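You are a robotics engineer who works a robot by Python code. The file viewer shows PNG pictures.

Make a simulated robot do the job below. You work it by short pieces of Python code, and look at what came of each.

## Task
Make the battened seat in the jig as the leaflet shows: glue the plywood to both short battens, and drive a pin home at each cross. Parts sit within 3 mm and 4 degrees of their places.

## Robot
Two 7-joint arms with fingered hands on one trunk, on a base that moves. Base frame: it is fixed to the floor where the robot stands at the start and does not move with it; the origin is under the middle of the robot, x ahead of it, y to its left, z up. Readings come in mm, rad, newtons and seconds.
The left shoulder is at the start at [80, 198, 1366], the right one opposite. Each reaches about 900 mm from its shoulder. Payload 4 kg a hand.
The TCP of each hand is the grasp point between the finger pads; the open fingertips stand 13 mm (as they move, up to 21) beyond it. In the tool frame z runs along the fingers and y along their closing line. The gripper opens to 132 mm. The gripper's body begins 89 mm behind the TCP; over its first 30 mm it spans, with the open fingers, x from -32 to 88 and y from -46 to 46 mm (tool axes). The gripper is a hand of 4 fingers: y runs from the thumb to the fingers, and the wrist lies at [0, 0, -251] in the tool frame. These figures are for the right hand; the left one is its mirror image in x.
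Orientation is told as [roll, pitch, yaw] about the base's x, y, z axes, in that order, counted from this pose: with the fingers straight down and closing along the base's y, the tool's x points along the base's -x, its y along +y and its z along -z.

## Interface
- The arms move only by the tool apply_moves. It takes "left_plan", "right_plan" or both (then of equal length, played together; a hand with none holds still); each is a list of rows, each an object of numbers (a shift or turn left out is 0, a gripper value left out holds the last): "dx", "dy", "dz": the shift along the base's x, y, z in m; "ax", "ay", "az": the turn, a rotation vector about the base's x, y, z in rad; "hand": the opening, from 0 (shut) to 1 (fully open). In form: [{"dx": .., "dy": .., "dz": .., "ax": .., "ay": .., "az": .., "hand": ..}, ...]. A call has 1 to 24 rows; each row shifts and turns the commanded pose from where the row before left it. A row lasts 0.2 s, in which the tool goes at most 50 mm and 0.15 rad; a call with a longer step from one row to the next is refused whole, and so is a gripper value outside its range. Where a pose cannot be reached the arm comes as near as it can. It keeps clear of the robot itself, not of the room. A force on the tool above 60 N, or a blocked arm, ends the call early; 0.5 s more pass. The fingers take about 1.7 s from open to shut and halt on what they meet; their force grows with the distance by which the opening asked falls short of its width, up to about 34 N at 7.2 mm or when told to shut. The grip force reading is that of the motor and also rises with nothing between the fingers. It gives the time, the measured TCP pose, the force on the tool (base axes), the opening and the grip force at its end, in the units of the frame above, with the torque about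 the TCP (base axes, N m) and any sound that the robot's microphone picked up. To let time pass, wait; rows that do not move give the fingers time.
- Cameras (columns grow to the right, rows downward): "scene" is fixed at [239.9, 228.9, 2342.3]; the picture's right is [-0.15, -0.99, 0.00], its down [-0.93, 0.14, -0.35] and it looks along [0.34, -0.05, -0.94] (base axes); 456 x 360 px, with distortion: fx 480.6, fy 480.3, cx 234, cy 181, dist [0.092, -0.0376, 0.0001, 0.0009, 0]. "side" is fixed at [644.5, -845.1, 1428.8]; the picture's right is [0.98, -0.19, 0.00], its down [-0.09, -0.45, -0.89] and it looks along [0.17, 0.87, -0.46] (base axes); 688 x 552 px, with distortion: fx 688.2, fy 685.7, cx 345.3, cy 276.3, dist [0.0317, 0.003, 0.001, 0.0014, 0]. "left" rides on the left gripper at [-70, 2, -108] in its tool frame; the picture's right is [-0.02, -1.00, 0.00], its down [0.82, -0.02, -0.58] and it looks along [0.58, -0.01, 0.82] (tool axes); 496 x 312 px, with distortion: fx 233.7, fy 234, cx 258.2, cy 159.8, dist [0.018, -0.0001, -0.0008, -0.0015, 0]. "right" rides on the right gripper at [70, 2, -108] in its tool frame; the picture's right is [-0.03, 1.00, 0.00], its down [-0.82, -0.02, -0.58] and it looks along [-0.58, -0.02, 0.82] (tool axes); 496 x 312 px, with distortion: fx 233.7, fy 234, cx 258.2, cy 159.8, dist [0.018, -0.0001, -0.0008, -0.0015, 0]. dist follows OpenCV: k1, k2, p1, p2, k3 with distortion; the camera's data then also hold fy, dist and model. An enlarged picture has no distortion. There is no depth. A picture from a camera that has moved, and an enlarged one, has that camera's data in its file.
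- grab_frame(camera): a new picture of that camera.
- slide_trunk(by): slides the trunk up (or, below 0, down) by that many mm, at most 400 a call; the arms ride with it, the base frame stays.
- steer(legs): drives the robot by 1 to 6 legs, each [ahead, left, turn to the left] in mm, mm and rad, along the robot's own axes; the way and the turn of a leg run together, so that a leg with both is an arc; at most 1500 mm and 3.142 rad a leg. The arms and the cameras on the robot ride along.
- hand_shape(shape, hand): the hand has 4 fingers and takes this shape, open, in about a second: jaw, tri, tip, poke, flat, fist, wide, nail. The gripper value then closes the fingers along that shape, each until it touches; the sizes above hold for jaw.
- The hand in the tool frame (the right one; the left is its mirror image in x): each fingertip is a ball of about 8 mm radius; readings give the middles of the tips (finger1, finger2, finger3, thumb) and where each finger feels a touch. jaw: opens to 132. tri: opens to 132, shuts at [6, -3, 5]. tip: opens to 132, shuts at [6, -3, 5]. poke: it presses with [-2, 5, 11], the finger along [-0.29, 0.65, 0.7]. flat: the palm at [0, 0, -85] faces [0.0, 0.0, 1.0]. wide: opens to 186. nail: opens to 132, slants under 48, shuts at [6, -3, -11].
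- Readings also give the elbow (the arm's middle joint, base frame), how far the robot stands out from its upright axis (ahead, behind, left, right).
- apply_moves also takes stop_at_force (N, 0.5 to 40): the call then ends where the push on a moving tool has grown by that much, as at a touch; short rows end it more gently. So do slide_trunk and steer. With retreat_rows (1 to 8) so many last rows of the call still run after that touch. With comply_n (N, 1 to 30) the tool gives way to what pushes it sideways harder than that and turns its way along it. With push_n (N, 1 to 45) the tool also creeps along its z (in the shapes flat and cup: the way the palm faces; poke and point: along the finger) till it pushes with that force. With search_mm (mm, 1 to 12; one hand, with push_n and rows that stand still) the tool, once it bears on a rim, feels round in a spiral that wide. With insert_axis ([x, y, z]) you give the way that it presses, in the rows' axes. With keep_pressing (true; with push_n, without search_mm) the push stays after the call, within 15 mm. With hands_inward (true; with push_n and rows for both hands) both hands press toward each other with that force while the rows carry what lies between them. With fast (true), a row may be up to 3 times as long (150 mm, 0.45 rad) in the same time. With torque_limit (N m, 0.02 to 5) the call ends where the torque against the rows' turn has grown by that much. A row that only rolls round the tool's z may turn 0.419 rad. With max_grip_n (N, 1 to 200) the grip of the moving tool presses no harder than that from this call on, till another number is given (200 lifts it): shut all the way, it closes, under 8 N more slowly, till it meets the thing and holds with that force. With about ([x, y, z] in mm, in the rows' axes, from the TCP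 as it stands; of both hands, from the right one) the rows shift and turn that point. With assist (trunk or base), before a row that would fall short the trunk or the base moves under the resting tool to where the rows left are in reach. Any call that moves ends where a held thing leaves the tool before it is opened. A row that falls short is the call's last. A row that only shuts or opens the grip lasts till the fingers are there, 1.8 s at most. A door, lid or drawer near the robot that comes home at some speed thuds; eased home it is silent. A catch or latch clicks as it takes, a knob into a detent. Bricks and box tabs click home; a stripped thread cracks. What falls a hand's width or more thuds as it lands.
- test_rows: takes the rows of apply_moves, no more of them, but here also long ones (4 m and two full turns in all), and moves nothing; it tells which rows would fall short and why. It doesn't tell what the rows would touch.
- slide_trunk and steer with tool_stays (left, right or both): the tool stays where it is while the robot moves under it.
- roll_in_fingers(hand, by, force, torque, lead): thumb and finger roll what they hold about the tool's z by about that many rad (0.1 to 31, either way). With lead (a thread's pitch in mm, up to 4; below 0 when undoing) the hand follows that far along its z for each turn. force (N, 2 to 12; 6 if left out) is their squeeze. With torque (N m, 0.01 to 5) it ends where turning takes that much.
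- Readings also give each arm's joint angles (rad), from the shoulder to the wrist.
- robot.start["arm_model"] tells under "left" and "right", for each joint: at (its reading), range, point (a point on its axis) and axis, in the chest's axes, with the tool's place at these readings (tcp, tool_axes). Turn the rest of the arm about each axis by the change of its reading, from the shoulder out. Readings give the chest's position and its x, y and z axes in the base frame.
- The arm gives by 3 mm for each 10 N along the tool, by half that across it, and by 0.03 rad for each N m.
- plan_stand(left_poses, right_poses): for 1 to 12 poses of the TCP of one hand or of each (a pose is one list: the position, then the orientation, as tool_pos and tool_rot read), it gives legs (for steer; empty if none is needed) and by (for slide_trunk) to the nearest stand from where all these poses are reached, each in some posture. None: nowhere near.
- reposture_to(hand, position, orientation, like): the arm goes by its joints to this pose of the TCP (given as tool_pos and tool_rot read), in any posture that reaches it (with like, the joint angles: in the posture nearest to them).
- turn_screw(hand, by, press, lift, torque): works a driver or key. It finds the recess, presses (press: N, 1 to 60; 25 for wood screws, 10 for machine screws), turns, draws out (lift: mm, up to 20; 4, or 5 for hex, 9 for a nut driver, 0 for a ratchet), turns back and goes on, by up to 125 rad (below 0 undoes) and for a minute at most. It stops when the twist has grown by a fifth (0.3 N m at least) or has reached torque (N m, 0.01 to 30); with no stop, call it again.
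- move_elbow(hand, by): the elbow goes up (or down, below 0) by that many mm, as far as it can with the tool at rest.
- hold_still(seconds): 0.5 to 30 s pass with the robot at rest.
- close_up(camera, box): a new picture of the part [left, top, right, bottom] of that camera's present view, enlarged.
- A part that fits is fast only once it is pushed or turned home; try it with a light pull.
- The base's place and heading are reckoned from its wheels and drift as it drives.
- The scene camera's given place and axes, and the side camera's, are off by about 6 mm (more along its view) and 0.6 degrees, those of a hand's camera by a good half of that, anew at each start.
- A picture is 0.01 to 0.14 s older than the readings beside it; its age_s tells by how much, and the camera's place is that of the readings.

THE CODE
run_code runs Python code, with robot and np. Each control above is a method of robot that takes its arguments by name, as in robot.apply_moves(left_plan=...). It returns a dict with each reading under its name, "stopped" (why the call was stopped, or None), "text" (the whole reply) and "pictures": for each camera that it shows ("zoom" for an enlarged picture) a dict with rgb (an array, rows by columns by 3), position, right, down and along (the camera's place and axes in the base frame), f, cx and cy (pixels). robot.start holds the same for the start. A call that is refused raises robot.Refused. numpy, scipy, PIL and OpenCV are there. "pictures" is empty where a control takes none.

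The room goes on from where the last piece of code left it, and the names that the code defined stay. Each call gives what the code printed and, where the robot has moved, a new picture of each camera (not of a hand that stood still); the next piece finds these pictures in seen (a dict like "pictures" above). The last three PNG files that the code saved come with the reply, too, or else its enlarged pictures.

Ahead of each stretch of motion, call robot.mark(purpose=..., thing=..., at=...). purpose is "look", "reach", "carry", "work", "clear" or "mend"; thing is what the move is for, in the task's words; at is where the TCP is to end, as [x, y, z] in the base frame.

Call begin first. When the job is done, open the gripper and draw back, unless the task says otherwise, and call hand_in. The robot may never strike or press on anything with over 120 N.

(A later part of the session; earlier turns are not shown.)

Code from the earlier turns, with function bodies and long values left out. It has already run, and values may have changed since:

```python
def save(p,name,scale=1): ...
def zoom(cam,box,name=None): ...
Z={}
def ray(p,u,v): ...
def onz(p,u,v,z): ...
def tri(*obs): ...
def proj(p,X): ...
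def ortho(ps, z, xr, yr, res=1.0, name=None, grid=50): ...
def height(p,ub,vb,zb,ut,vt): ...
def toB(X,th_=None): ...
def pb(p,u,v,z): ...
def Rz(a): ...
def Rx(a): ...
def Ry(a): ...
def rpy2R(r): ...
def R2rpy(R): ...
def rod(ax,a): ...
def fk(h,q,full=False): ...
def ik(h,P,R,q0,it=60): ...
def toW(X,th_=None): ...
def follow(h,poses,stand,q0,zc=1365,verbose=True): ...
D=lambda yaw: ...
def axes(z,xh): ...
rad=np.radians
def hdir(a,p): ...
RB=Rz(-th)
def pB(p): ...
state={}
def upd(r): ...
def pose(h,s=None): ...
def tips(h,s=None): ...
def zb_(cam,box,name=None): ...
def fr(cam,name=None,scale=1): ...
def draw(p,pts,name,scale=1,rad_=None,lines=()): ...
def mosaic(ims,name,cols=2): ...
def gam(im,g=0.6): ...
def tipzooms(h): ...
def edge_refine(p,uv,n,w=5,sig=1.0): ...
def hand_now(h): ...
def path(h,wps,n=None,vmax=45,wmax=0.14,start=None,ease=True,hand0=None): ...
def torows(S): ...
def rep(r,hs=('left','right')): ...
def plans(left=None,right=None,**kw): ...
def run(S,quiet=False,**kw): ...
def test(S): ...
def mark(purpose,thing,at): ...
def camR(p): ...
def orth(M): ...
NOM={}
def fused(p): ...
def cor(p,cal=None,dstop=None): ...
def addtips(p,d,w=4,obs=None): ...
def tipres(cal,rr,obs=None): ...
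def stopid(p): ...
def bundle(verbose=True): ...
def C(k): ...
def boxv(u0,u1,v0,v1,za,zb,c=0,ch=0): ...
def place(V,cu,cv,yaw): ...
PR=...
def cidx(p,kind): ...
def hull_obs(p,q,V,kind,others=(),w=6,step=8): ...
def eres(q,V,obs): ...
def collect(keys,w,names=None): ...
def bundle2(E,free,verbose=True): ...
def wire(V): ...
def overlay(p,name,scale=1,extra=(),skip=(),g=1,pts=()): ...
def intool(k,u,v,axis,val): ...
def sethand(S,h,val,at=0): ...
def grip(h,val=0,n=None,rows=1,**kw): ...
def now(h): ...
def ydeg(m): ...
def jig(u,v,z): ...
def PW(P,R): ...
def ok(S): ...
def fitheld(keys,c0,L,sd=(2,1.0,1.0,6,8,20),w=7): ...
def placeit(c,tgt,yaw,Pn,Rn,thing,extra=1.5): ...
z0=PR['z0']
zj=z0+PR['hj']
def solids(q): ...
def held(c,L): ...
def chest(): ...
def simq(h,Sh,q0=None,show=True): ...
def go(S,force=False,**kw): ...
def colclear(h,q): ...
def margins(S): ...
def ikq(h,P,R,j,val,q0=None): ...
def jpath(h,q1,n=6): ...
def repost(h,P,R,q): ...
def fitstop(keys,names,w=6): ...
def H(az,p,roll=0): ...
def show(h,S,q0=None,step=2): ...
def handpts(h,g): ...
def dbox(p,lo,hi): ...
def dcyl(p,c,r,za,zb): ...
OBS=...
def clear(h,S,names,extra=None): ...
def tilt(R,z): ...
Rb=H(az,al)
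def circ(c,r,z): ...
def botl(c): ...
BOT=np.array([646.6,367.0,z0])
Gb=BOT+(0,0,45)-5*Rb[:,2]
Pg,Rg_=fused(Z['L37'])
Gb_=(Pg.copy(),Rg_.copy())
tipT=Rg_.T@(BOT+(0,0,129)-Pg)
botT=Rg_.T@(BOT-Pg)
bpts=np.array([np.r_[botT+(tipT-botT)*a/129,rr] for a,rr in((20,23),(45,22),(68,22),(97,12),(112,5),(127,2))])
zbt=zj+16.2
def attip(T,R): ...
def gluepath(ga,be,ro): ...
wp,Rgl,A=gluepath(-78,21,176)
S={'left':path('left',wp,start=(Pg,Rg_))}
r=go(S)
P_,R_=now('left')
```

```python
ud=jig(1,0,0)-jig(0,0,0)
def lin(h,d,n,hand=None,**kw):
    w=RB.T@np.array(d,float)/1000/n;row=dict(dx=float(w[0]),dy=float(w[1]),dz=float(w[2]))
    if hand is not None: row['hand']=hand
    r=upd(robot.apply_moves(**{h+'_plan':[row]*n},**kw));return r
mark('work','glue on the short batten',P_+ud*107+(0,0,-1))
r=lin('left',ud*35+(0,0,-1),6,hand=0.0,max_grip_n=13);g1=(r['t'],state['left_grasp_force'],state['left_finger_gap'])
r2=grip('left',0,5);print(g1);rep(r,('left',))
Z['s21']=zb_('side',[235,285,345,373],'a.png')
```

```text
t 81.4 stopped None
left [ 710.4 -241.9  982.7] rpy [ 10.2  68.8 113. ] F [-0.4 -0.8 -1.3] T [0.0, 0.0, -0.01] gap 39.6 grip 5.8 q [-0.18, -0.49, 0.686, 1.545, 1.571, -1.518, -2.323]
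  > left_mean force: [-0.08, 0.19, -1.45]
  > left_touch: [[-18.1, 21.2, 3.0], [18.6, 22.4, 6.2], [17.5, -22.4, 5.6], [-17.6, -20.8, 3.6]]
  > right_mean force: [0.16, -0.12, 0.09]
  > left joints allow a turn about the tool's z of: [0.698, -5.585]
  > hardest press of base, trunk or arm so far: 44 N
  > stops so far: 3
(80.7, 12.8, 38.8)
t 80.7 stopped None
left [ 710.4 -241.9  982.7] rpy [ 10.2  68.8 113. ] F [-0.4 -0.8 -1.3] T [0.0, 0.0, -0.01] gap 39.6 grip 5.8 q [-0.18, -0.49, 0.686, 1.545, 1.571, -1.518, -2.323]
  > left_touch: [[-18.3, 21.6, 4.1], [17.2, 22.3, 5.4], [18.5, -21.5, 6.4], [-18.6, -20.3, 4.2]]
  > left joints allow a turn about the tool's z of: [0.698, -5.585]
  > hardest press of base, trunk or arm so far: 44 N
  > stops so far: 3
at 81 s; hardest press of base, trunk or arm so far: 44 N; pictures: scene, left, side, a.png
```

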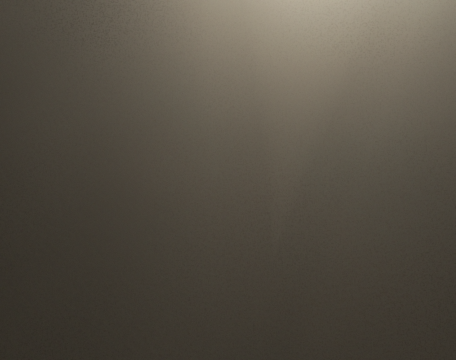

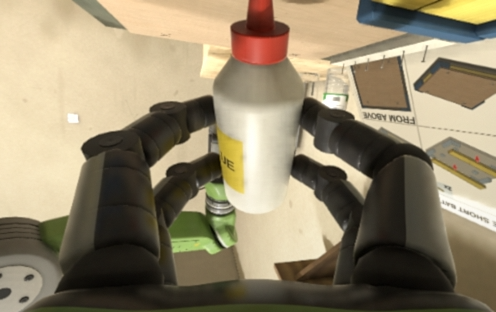

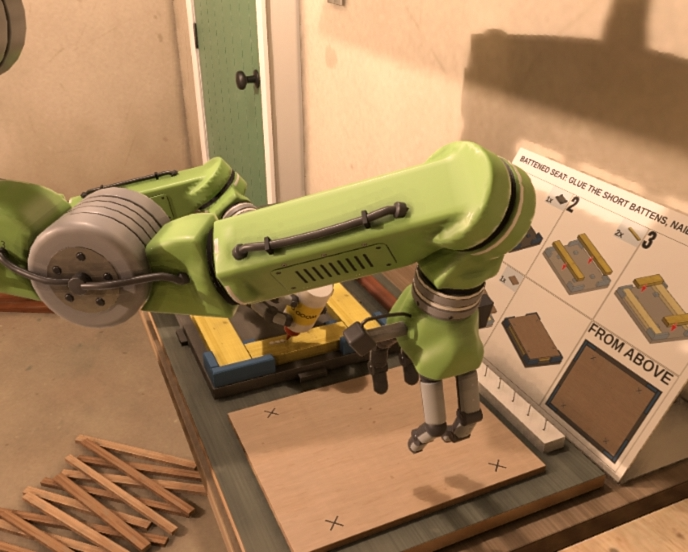

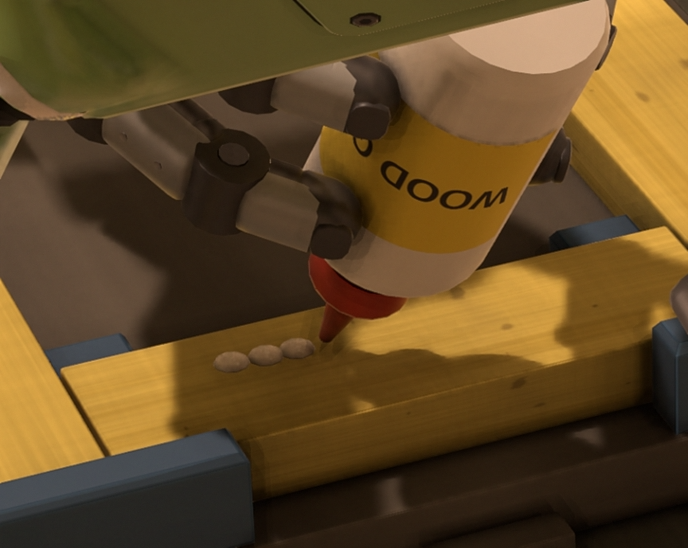

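```python
def tojig(Xp): return (np.array(Xp)-np.array([PR['ju'],PR['jv'],0]))@Rz(PR['jy']/1000)
for uv in((231,362),(264,355),(297,349),(214,363)): print(tojig(onz(C('s21'),*uv,zbt+1)))
Z['L38']=zb_('left',[200,0,330,80]);Z['R10']=zb_('right',[400,0,496,120],'b.png')
P_,R_=now('left');print('tip model',tojig(P_+R_@tipT))
for z in (zbt+2,zbt+5,zbt+8): print(z,tojig(onz(C('s21'),324,341,z)))
q=C('L38');draw(q,[P_+R_@(botT+(tipT-botT)*a/129) for a in(104,115)],'a.png',2)
```

```text
[ -39.  -119.4  904.2]
[ -31.3 -119.8  904.2]
[ -23.8 -120.5  904.2]
[ -42.6 -118.2  904.2]
tip model [ -16.8 -126.6  906. ]
905.2188219540988 [ -17.6 -121.4  905.2]
908.2188219540988 [ -19.1 -125.9  908.2]
911.2188219540988 [ -20.6 -130.4  911.2]
at 81 s; hardest press of base, trunk or arm so far: 44 N; pictures: b.png, a.png
```

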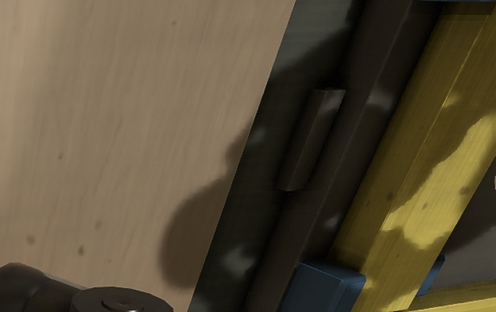

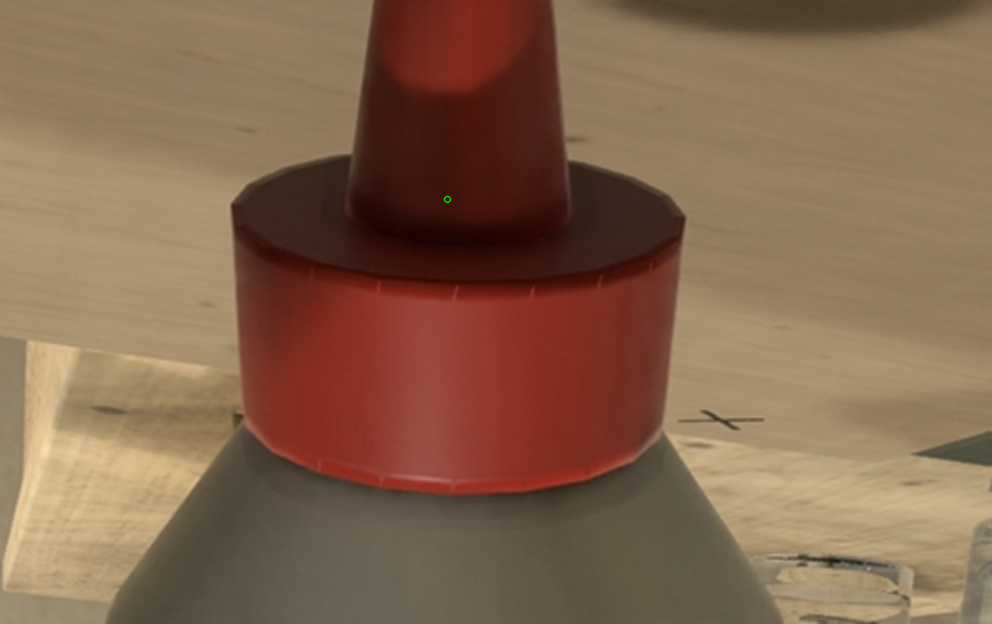

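```python
vd=jig(0,1,0)-jig(0,0,0)
def rowsof(ds,hand=0.0):
    out=[]
    for d in ds:
        w=RB.T@np.array(d,float)/1000;row=dict(dx=float(w[0]),dy=float(w[1]),dz=float(w[2]))
        if hand is not None: row['hand']=hand
        out.append(row)
    return out
ds=[-1.5*vd+0.5*ud]+[5.7*ud-1.2*vd]*3+[5.7*ud]*11
mark('work','glue on the short batten',P_+np.sum(ds,0))
r=upd(robot.apply_moves(left_plan=rowsof(ds),max_grip_n=13));print(r['t'],state['left_grasp_force'],r['stopped'])
r2=grip('left',0,5)
Z['s22']=zb_('side',[245,285,365,381],'a.png');Z['R11']=zb_('right',[400,0,496,120],'b.png')
```

```text
84.8 13.1 None
t 85.5 stopped None
left [ 791.3 -247.4  982.9] rpy [ 10.3  68.9 113. ] F [-0.2 -0.6 -2. ] T [-0.02, -0.01, 0.01] gap 39.7 grip 5.5 q [-0.157, -0.204, 0.639, 1.283, 1.588, -1.531, -2.349]
  > left_mean force: [0.26, -0.01, -1.32]
  > left_touch: [[-18.2, 20.1, 3.2], [17.4, 21.6, 5.6], [17.7, -21.6, 5.2], [-18.1, -20.7, 4.5]]
  > right_mean force: [0.05, -0.08, -0.42]
  > left joints allow a turn about the tool's z of: [0.698, -5.76]
  > hardest press of base, trunk or arm so far: 44 N
  > stops so far: 3
at 85 s; hardest press of base, trunk or arm so far: 44 N; pictures: scene, left, side, a.png, b.png
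```

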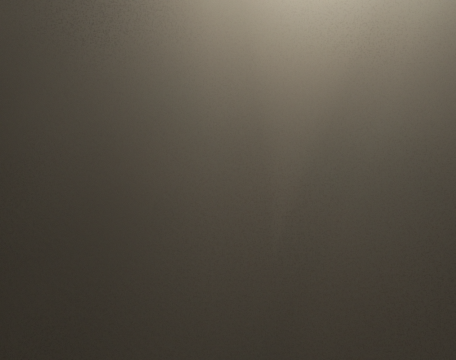

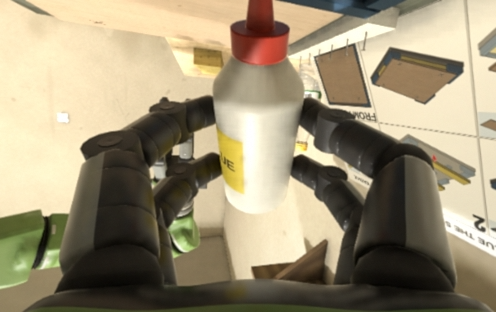

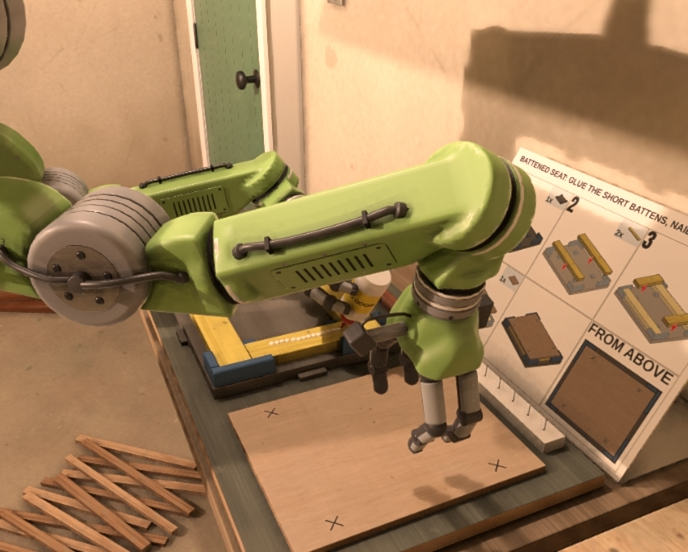

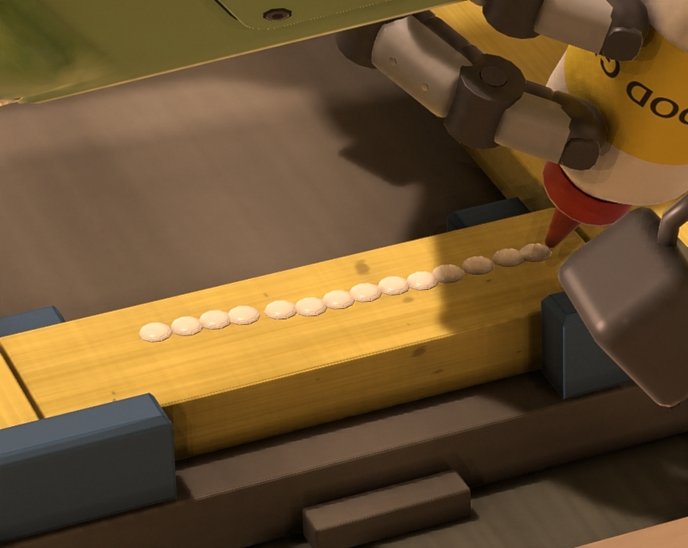

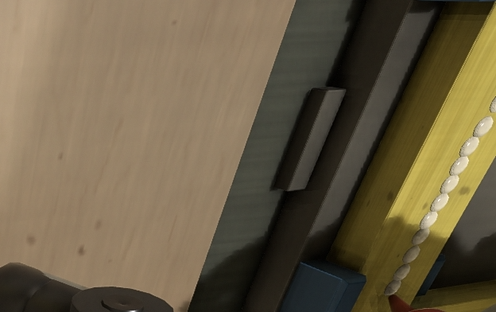

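```python
print([tojig(onz(C('s22'),*uv,zbt+1)) for uv in((155,332),(338,299),(537,252))])
P_,R_=now('left');B0=P_+vd*252.5-ud*1+(0,0,0.5)
S={'left':path('left',[(P_+vd*40+(0,0,14),None),(B0-vd*40+(0,0,14),None),(B0,None)],start=(P_,R_))}
S2=path('left',[(B0-ud*118,None)],start=(B0,R_));Q=simq('left',S['left']);show('left',S2,Q[-1],1)
mark('carry','glue bottle',B0)
r=go(S)
if r and not r['stopped']:
    ds=[-0.7*ud]+[-5.7*ud]*20
    mark('work','glue on the second short batten',B0+np.sum(ds,0))
    r=upd(robot.apply_moves(left_plan=rowsof(ds),max_grip_n=13));print(r['t'],state['left_grasp_force'],r['stopped'])
    r2=grip('left',0,5)
Z['L39']=fr('left','a.png',2)
```

```text
[array([ -39. , -119.4,  904.2]), array([   7.1, -124.1,  904.2]), array([  60.8, -124.4,  904.2])]
left end [0.48, -0.07, 0.68, 1.04, 2.09, -2.35, -2.21] min [-0.15, -0.23, 0.64, 1.04, 1.59, -2.35, -2.35] max [0.48, -0.07, 0.71, 1.3, 2.09, -1.53, -2.19] err 0.0
left end [0.65, -0.51, 0.91, 1.27, 2.37, -2.71, -1.98] min [0.48, -0.51, 0.68, 1.04, 2.09, -2.71, -2.21] max [0.65, -0.07, 0.91, 1.27, 2.37, -2.35, -1.98] err 0.0
   [104, 92, 65, 39, 30]
left end [0.48, -0.07, 0.68, 1.04, 2.09, -2.35, -2.21] min [-0.15, -0.23, 0.64, 1.04, 1.59, -2.35, -2.35] max [0.48, -0.07, 0.71, 1.3, 2.09, -1.53, -2.19] err 0.0
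  column clearance 56
t 87.7 stopped None
left [793.4   5.3 984. ] rpy [ 10.2  68.8 112.9] F [-1.3 -0.6 -1.9] T [-0.01, 0.03, 0.0] gap 39.8 grip 5.5 q [0.48, -0.072, 0.675, 1.061, 2.101, -2.36, -2.199]
  > left_touch: [[-17.4, 20.9, 4.0], [17.9, 21.5, 6.8], [18.4, -22.3, 6.2], [-17.8, -20.3, 4.9]]
  > left joints allow a turn about the tool's z of: [0.873, -5.585]
  > hardest press of base, trunk or arm so far: 44 N
  > stops so far: 3
92.1 13.5 None
t 92.8 stopped None
left [677.8   6.7 984.8] rpy [ 10.2  68.8 113. ] F [-0.1 -0.3 -0.9] T [0.0, -0.03, -0.01] gap 39.5 grip 6.0 q [0.648, -0.506, 0.901, 1.278, 2.374, -2.709, -1.977]
  > left_mean force: [0.18, 0.13, -1.44]
  > left_touch: [[-18.4, 21.7, 4.1], [18.3, 21.4, 5.8], [18.7, -21.9, 5.8], [-18.2, -21.8, 3.5]]
  > right_mean force: [0.26, 0.05, 0.05]
  > left joints allow a turn about the tool's z of: [1.222, -1.745]
  > hardest press of base, trunk or arm so far: 44 N
  > stops so far: 3
at 93 s; hardest press of base, trunk or arm so far: 44 N; pictures: scene, left, side, a.png
```

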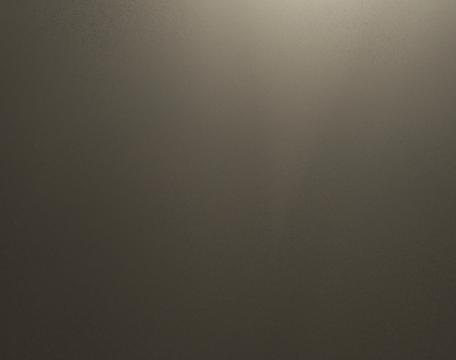

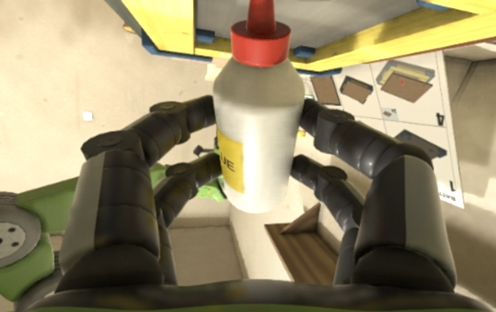

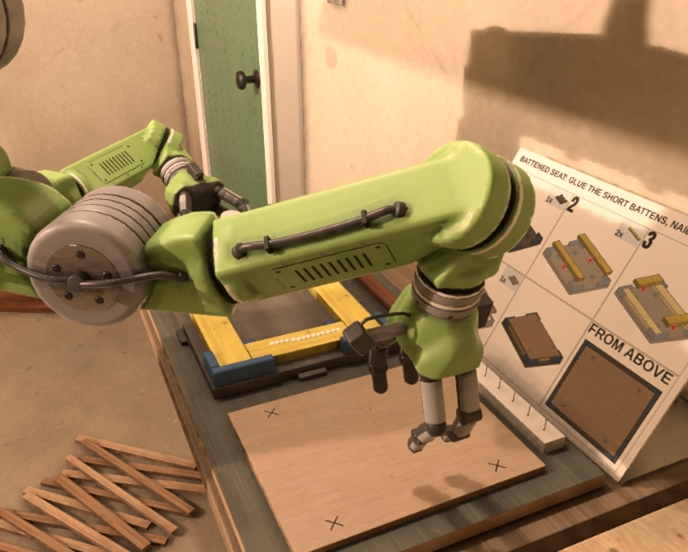

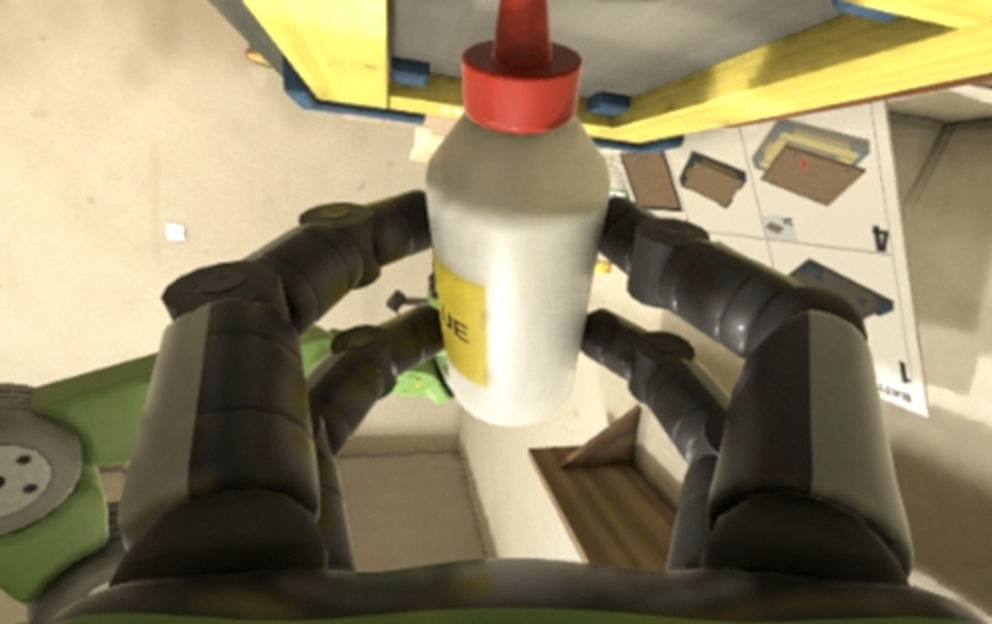

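```python
P_,R_=fused(Z['L39']);T_=P_+R_@tipT
wp=[attip(T_+(4,0,28),H(-78,21,132)),attip(T_+(8,10,72),H(-76,21,88)),((715,135,985),H(-66,20,20))]
S={'left':path('left',wp,start=(P_,R_),hand0=0)}
Q=show('left',S['left'],step=1);print(clear('left',[(a,b,40/132) for a,b,_ in S['left']],['bench','frame','fences'],bpts))
mark('carry','glue bottle',Gb_[0])
r=go(S)
Z['L40']=fr('left','a.png',2)
```

```text
left end [0.89, -0.35, 1.39, 0.37, 2.13, -2.54, 0.33] min [0.6, -0.49, 0.88, 0.37, 2.13, -2.69, -1.99] max [0.89, -0.2, 1.39, 1.27, 2.36, -2.49, 0.33] err 0.001
   [34, 37, 43, 48, 54, 59, 63, 65, 69, 72, 75, 78, 79, 78, 77, 74, 71, 67, 62, 56, 50, 45, 42]
{'bench': array([38, 39, 41, 45, 50, 56, 63, 71, 68, 64, 62, 61, 61, 58, 57, 57, 59, 62, 65, 67, 67, 68, 69]), 'frame': array([ 4,  5,  7, 11, 16, 22, 29, 37, 34, 32, 31, 31, 33, 33, 35, 38, 42, 46, 50, 55, 62, 66, 69]), 'fences': array([28, 28, 29, 29, 31, 33, 37, 37, 35, 34, 30, 26, 24, 24, 25, 28, 32, 34, 39, 46, 55, 63, 64])}
left end [0.89, -0.35, 1.39, 0.37, 2.13, -2.54, 0.33] min [0.6, -0.49, 0.88, 0.37, 2.13, -2.69, -1.99] max [0.89, -0.2, 1.39, 1.27, 2.36, -2.49, 0.33] err 0.001
  column clearance 34
t 97.8 stopped None
left [713.  133.8 984.7] rpy [  43.6  -62.  -113. ] F [-0.4 -0.2 -0.9] T [0.0, 0.0, 0.04] gap 39.5 grip 4.8 q [0.899, -0.382, 1.433, 0.353, 2.136, -2.546, 0.325]
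  > left_touch: [[-18.1, 20.7, 3.6], [17.8, 22.0, 5.7], [17.4, -22.1, 6.2], [-17.8, -20.9, 4.0]]
  > left joints allow a turn about the tool's z of: [3.84, -2.793]
  > hardest press of base, trunk or arm so far: 44 N
  > stops so far: 3
at 98 s; hardest press of base, trunk or arm so far: 44 N; pictures: scene, left, side, a.png
```

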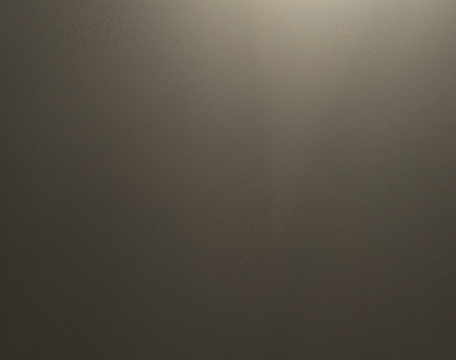

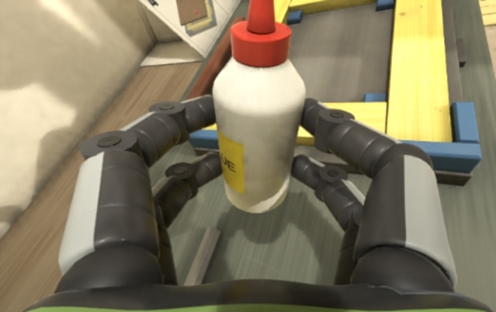

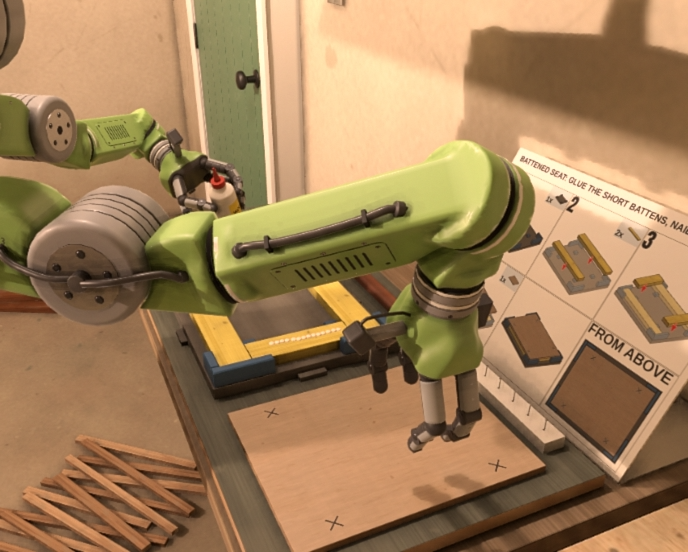

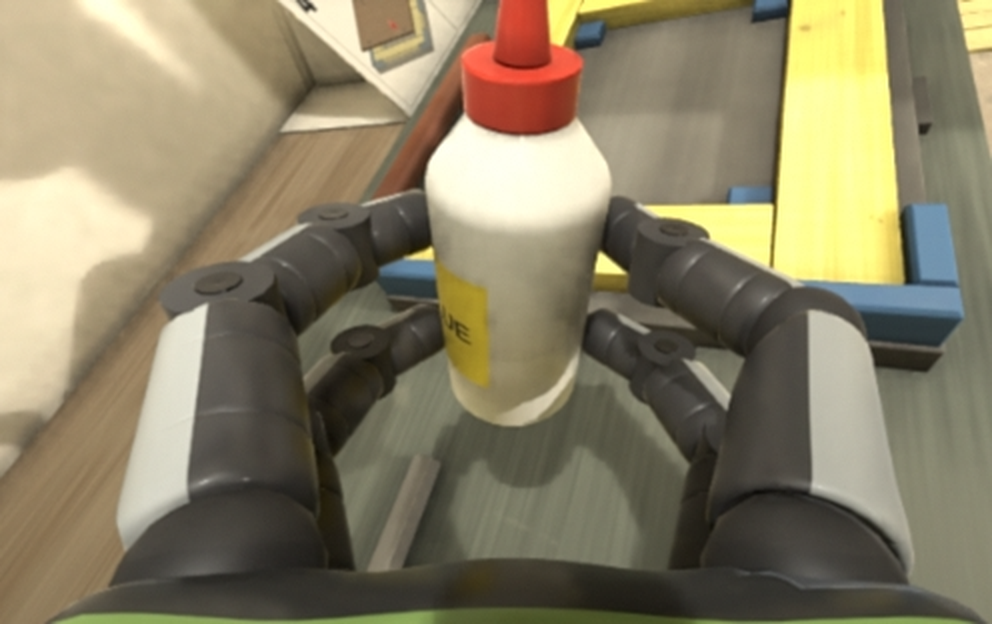

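```python
Z['L41']=zb_('left',[290,85,400,155],'a.png');Z['L42']=zb_('left',[190,0,330,225],'b.png')
P_,R_=fused(Z['L40'])
draw(C('L42'),[P_+R_@(botT+(tipT-botT)*a/129) for a in(0,104)],'b.png',2,lines=[[P_+R_@Gb_[1].T@(x-Gb_[0]) for x in circ(BOT,rr,z0+zz)] for rr,zz in((22,3),(22,78),(11.5,103))])
Pd,Rd=Gb_
wp=[((690,235,972),H(-38,15,6)),(Pd+(2,-8,32),H(-2,8)),(Pd+(0,0,7),Rd)]
S={'left':path('left',wp,start=(P_,R_),hand0=0)}
Q=show('left',S['left'],step=1);print(clear('left',[(a,b,40/132) for a,b,_ in S['left']],['bench','fences'],bpts))
```

```text
left end [1.49, -0.55, 1.21, 0.48, 2.02, -1.64, 0.07] min [0.9, -0.55, 1.21, 0.35, 2.01, -2.54, 0.07] max [1.49, -0.38, 1.42, 0.48, 2.13, -1.64, 0.38] err 0.001
   [38, 35, 30, 30, 35, 40, 47, 55, 63, 70, 73, 73, 73]
{'bench': array([69, 68, 66, 63, 59, 55, 52, 49, 44, 39, 30, 15,  4]), 'fences': array([ 63,  68,  78,  92, 108, 125, 146, 169, 189, 205, 213, 214, 214])}
at 98 s; hardest press of base, trunk or arm so far: 44 N; pictures: a.png, b.png
```

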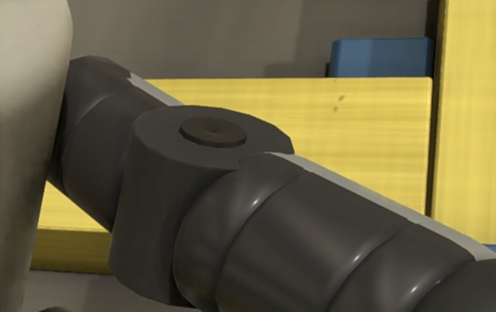

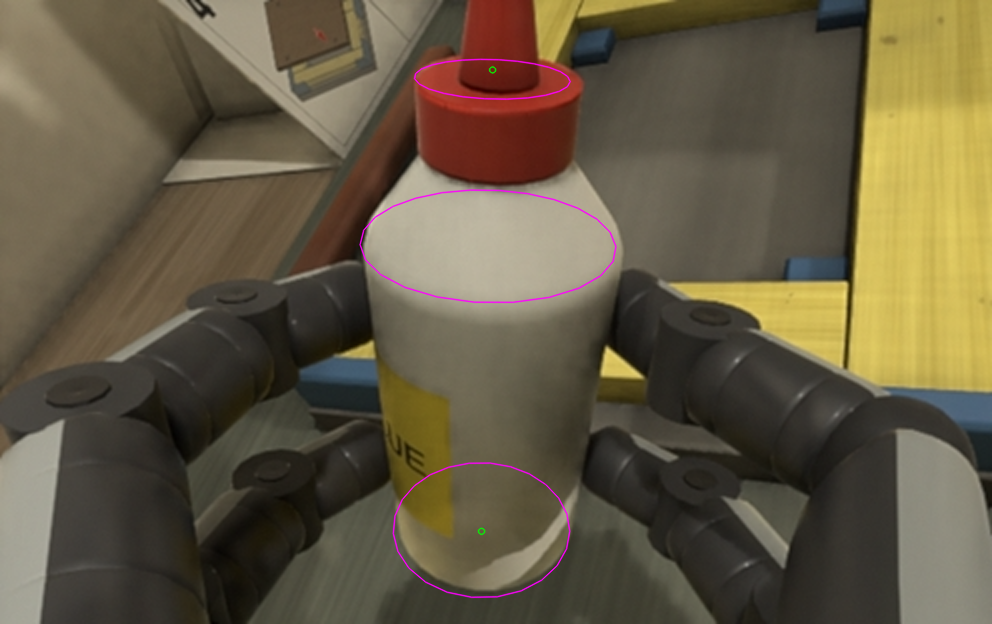

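```python
pts=[jig(u,127.5,zbt+1) for u in np.arange(-56,60,8)]
draw(C('L41'),pts,'a.png',2,rad_=4)
Z['s23']=zb_('side',[160,240,300,352]);draw(C('s23'),pts,'b.png',1,rad_=4)
Z['R12']=fr('right');draw(C('R12'),pts,'c.png',2,rad_=4)
```

```text
at 98 s; hardest press of base, trunk or arm so far: 44 N; pictures: a.png, b.png, c.png
```

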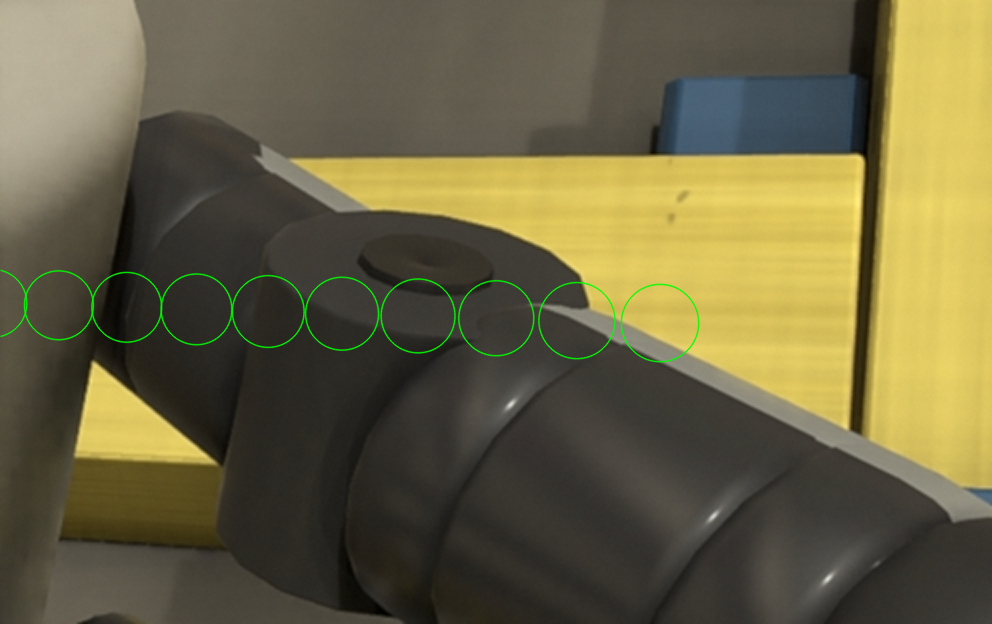

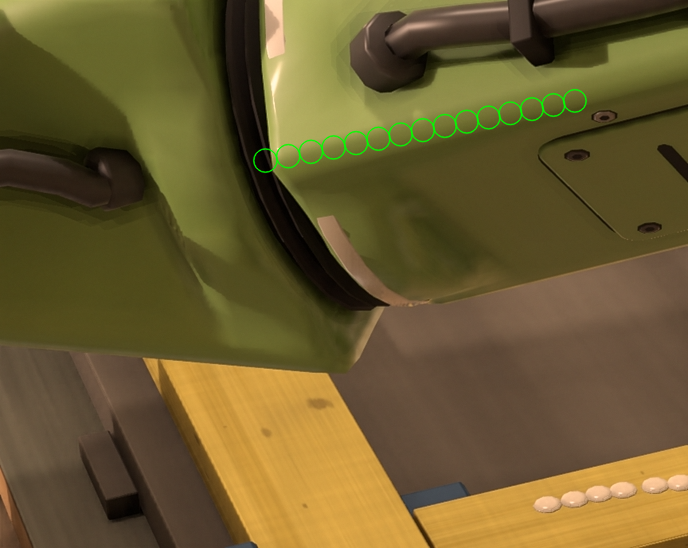

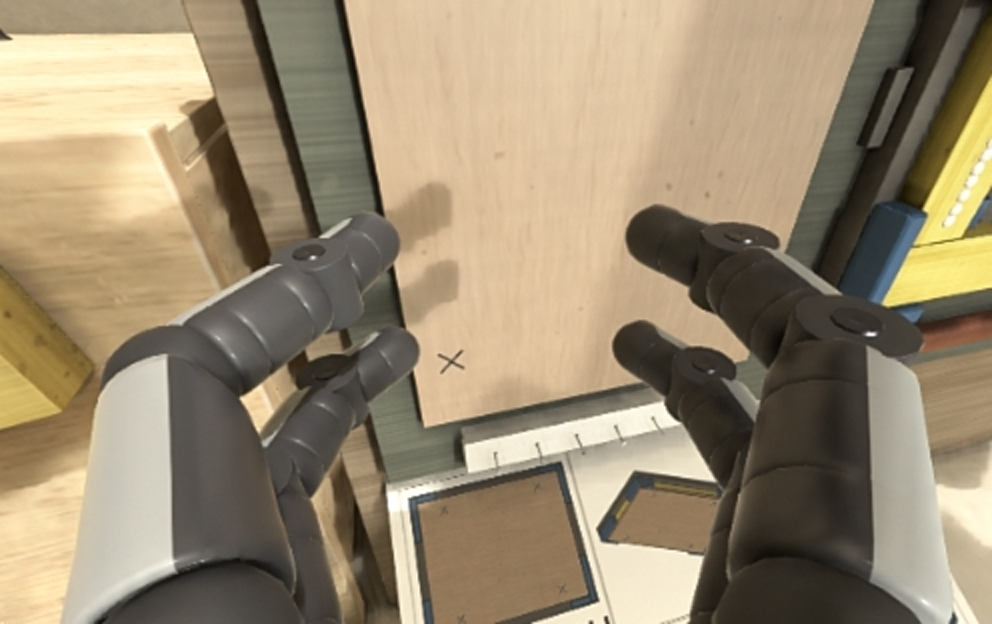

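```python
w1=((690,235,972),H(-38,15,6))
t_,Rn_=NOM['left'];q=dict(Z['L40']);q['position']=np.array(w1[0])+w1[1]@t_;q['right'],q['down'],q['along']=(w1[1]@Rn_).T
print(proj(q,np.array(pts))[::4])
mark('carry','glue bottle',Pd)
r=go({'left':path('left',[w1],start=(P_,R_))})
Z['L43']=zb_('left',[290,0,496,130],'a.png')
```

```text
[[430.3 113.1]
 [399.6  99.2]
 [372.9  87.1]
 [349.6  76.4]]
left end [1.21, -0.47, 1.4, 0.41, 2.04, -2.25, 0.38] min [0.9, -0.47, 1.4, 0.35, 2.04, -2.54, 0.32] max [1.21, -0.38, 1.42, 0.41, 2.13, -2.25, 0.38] err 0.0
  column clearance 30
t 99.9 stopped None
left [690.2 235.  972.6] rpy [ 21.7 -73.8 -60.6] F [-0.4 -0.1 -1.6] T [0.0, 0.0, -0.02] gap 39.5 grip 5.1 q [1.211, -0.471, 1.405, 0.398, 2.044, -2.25, 0.38]
  > left_touch: [[-18.1, 21.0, 4.2], [17.5, 22.3, 5.8], [17.7, -22.9, 6.0], [-18.1, -20.8, 3.9]]
  > left joints allow a turn about the tool's z of: [3.84, -2.793]
  > hardest press of base, trunk or arm so far: 44 N
  > stops so far: 3
at 100 s; hardest press of base, trunk or arm so far: 44 N; pictures: scene, left, side, a.png
```

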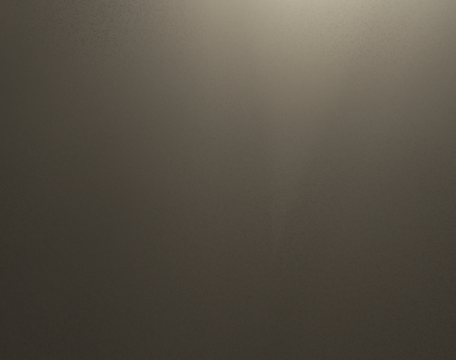

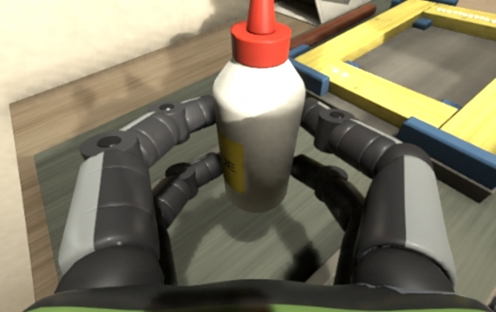

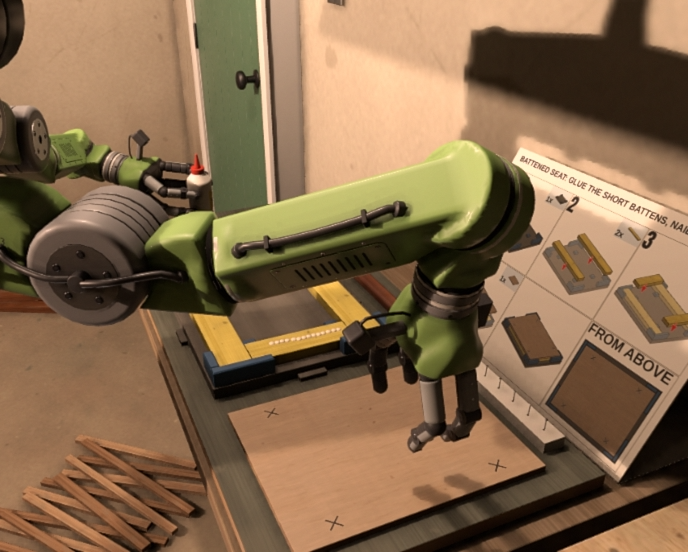

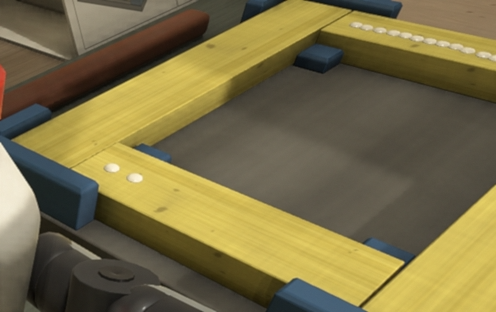

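```python
print([tojig(onz(C('L43'),*uv,zbt+1)) for uv in((112,168),(135,178))])
P_,R_=fused(Z['L43'])
# bottle axis in the hand now, from the cap and the base outline
Z['L44']=zb_('left',[190,0,330,225])
Rgl=H(-76,15,180);A=jig(46,124.5,zbt+2.0)
wp=[((735,135,985),H(-64,18,40)),attip(A+(4,10,70),H(-74,18,88)),attip(A+(0,0,28),H(-76,16,134)),attip(A,Rgl)]
PLYC=np.array([731.6,-413.3,z0+4.2]);PLYY=-10.5
def plyhand(h,lean,out=0,up=0,c=None,yaw=None,du=-3,g=60):
    c=PLYC if c is None else c;Ry_=Rz((PLYY if yaw is None else yaw)/1000);s=1 if h=='left' else -1
    R=Ry_@Rx(-s*rad(lean))@D(-180 if h=='left' else 0)
    T=np.array(c)+Ry_@np.array([du,s*(120+6.4+out),5.2+up])
    return T-R@np.array([0,-(g/2+8),5]),R
wr=[plyhand('right',10,4,14)]
S=plans(left=wp);S={'left':path('left',wp,start=(P_,R_),hand0=0)};n=len(S['left'])-1
Sr=path('right',wr,vmax=15);S['right']=Sr+[Sr[-1]]*(n+1-len(Sr))
Q=show('left',S['left'],step=1);print(clear('left',[(a,b,40/132) for a,b,_ in S['left']],['frame','fences'],bpts),Rgl@(tipT-botT)/129)
S2=path('left',[(wp[-1][0]-ud*104,None)],start=wp[-1],hand0=40/132);show('left',S2,Q[-1],1);print(clear('left',S2,['frame','fences']));print(margins(S),ok(S),wr[0][0])
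```

```text
[array([ 59.5, 127.3, 904.2]), array([ 45. , 127. , 904.2])]
left end [0.55, -0.13, 0.68, 1.07, 2.21, -2.39, -2.28] min [0.52, -0.47, 0.68, 0.4, 2.01, -2.46, -2.28] max [1.21, 0.21, 1.4, 1.07, 2.21, -2.23, 0.38] err 0.001
   [41, 39, 35, 32, 29, 32, 41, 53, 65, 82, 102, 122, 140, 150, 149, 146, 142, 137, 133, 129, 125, 119, 113, 106, 99, 94, 92]
{'frame': array([144, 137, 125, 112, 101,  90,  80,  71,  63,  54,  46,  39,  35,  30,  27,  27,  28,  31,  35,  31,  23,  17,  11,   7,   4,   2,   2]), 'fences': array([129, 122, 110,  98,  88,  82,  70,  59,  50,  41,  33,  27,  22,  21,  17,  17,  20,  24,  27,  30,  30,  27,  25,  24,  24,  24,  24])} [-0.1  0.4 -0.9]
left end [0.72, -0.51, 0.89, 1.23, 2.52, -2.79, -2.02] min [0.55, -0.51, 0.68, 1.07, 2.21, -2.79, -2.28] max [0.72, -0.13, 0.89, 1.23, 2.52, -2.39, -2.02] err 0.0
   [92, 82, 59, 36, 27]
{'frame': array([54, 54, 54, 54, 54]), 'fences': array([53, 54, 48, 46, 46])}
left end [0.55, -0.13, 0.68, 1.07, 2.21, -2.39, -2.28] min [0.52, -0.47, 0.68, 0.4, 2.01, -2.46, -2.28] max [1.21, 0.21, 1.4, 1.07, 2.21, -2.23, 0.38] err 0.001
  column clearance 29
right end [0.5, -0.3, 1.16, 0.91, 2.42, 2.36, 0.24] min [0.5, -0.34, 1.16, 0.73, 2.26, 2.36, -0.01] max [0.54, -0.3, 1.5, 0.91, 2.42, 2.68, 0.24] err 0.001
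  column clearance 59
True True [ 727.6 -507.1  904.2]
at 100 s; hardest press of base, trunk or arm so far: 44 N; pictures: scene, side, 241_zoom.png
```

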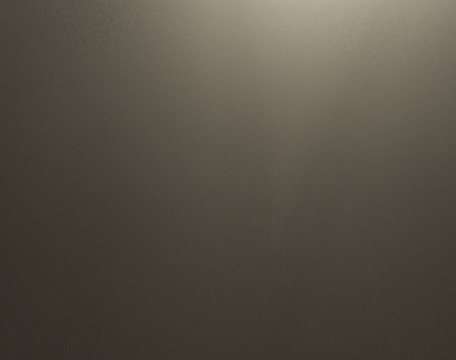

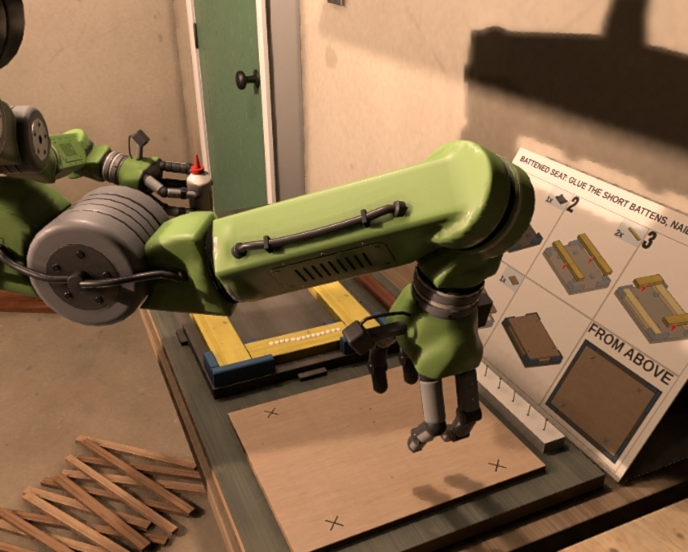

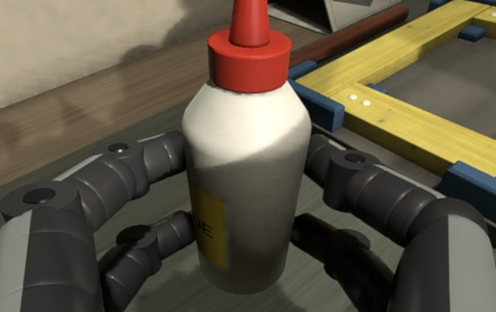

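```python
A=jig(43,124.5,zbt+3.0);wp[-1]=attip(A,Rgl)
S={'left':path('left',wp,start=(P_,R_),hand0=0)};n=len(S['left'])-1
Sr=path('right',wr,vmax=15);S['right']=Sr+[Sr[-1]]*(n+1-len(Sr))
mark('mend','glue on the second short batten',wp[-1][0])
r=go(S)
Z['s24']=zb_('side',[190,215,320,319]);P_,R_=now('left');draw(C('s24'),[P_+R_@tipT]+pts[:1],'a.png')
```

```text
left end [0.55, -0.15, 0.68, 1.07, 2.22, -2.4, -2.27] min [0.52, -0.47, 0.68, 0.4, 2.01, -2.46, -2.27] max [1.21, 0.21, 1.4, 1.07, 2.22, -2.23, 0.38] err 0.001
  column clearance 29
right end [0.5, -0.3, 1.16, 0.91, 2.42, 2.36, 0.24] min [0.5, -0.34, 1.16, 0.73, 2.26, 2.36, -0.01] max [0.54, -0.3, 1.5, 0.91, 2.42, 2.68, 0.24] err 0.001
  column clearance 59
t 106.9 stopped None
left [767.4  15.1 986.4] rpy [  0.5  75.1 104.6] F [ 0.4 -0.1 -2. ] T [-0.01, 0.0, 0.01] gap 39.6 grip 4.6 q [0.557, -0.155, 0.686, 1.086, 2.225, -2.405, -2.264]
right [ 725.1 -506.7  905.4] rpy [10.2  0.2 -0.5] F [ 0.2 -0.8 -0.9] T [0.01, -0.0, -0.01] gap 59.2 grip 0.1 q [0.506, -0.307, 1.166, 0.925, 2.41, 2.377, 0.222]
  > left_touch: [[-18.1, 21.5, 3.9], [18.2, 22.5, 5.6], [17.9, -22.4, 6.0], [-17.2, -20.9, 4.1]]
  > left joints allow a turn about the tool's z of: [0.873, -5.76]
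  > right joints allow a turn about the tool's z of: [3.142, -3.316]
  > hardest press of base, trunk or arm so far: 44 N
  > stops so far: 3
at 107 s; hardest press of base, trunk or arm so far: 44 N; pictures: scene, right, left, side, a.png
```

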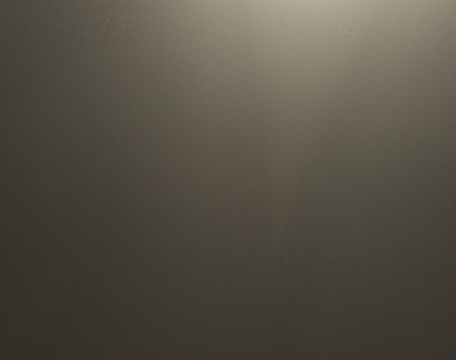

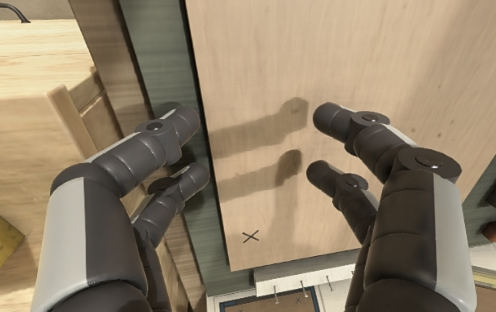

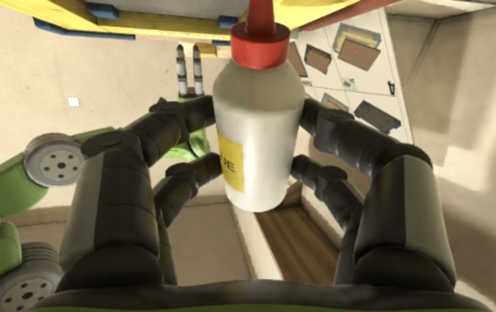

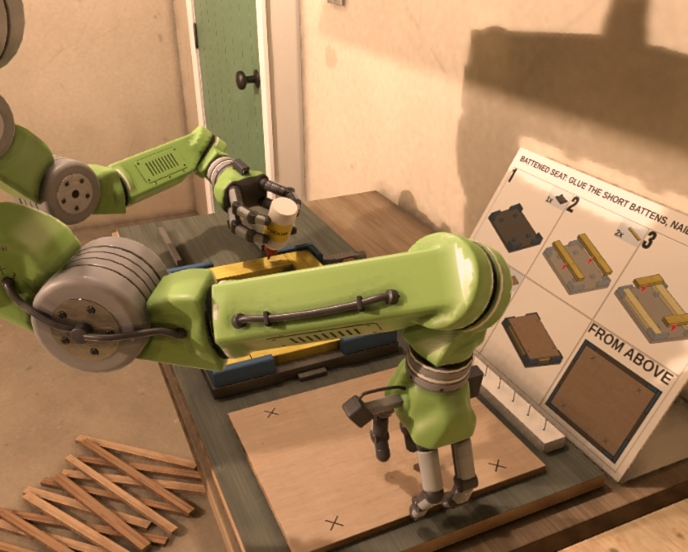

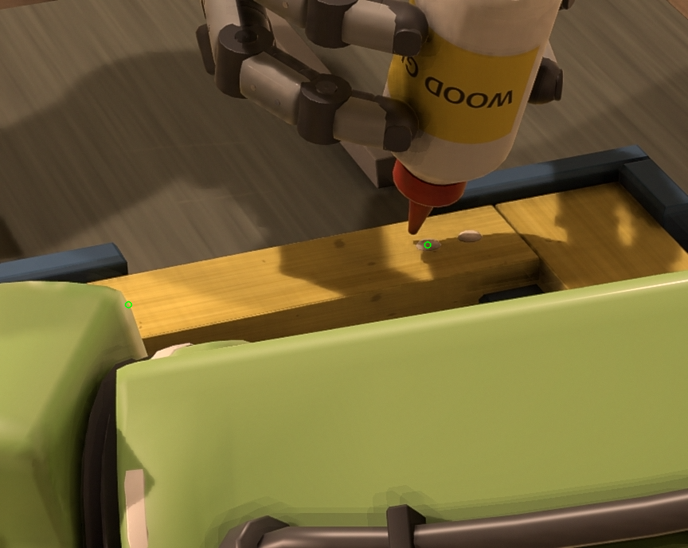

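```python
ds=[-0.5*ud+(0,0,-1)-vd]+[-5.7*ud]*7
mark('work','glue on the second short batten',P_-ud*98)
r=upd(robot.apply_moves(left_plan=rowsof(ds),max_grip_n=14));print(r['t'],state['left_grasp_force'],r['stopped'])
r2=grip('left',0,5)
Z['s25']=zb_('side',[190,215,320,319],'a.png')
```

```text
109.0 13.9 None
t 109.7 stopped None
left [727.   14.  984.5] rpy [  0.5  75.1 104.6] F [ 1.  -0.4 -0.8] T [0.01, 0.01, -0.01] gap 39.1 grip 6.2 q [0.614, -0.298, 0.752, 1.169, 2.313, -2.52, -2.187]
  > left_mean force: [-0.1, -0.01, -1.03]
  > left_touch: [[-18.1, 20.9, 4.2], [17.6, 22.6, 6.2], [17.9, -21.9, 5.9], [-18.9, -20.7, 4.6]]
  > right_mean force: [-0.23, -0.12, 0.12]
  > left joints allow a turn about the tool's z of: [0.873, -5.585]
  > hardest press of base, trunk or arm so far: 44 N
  > stops so far: 3
at 110 s; hardest press of base, trunk or arm so far: 44 N; pictures: scene, left, side, a.png
```

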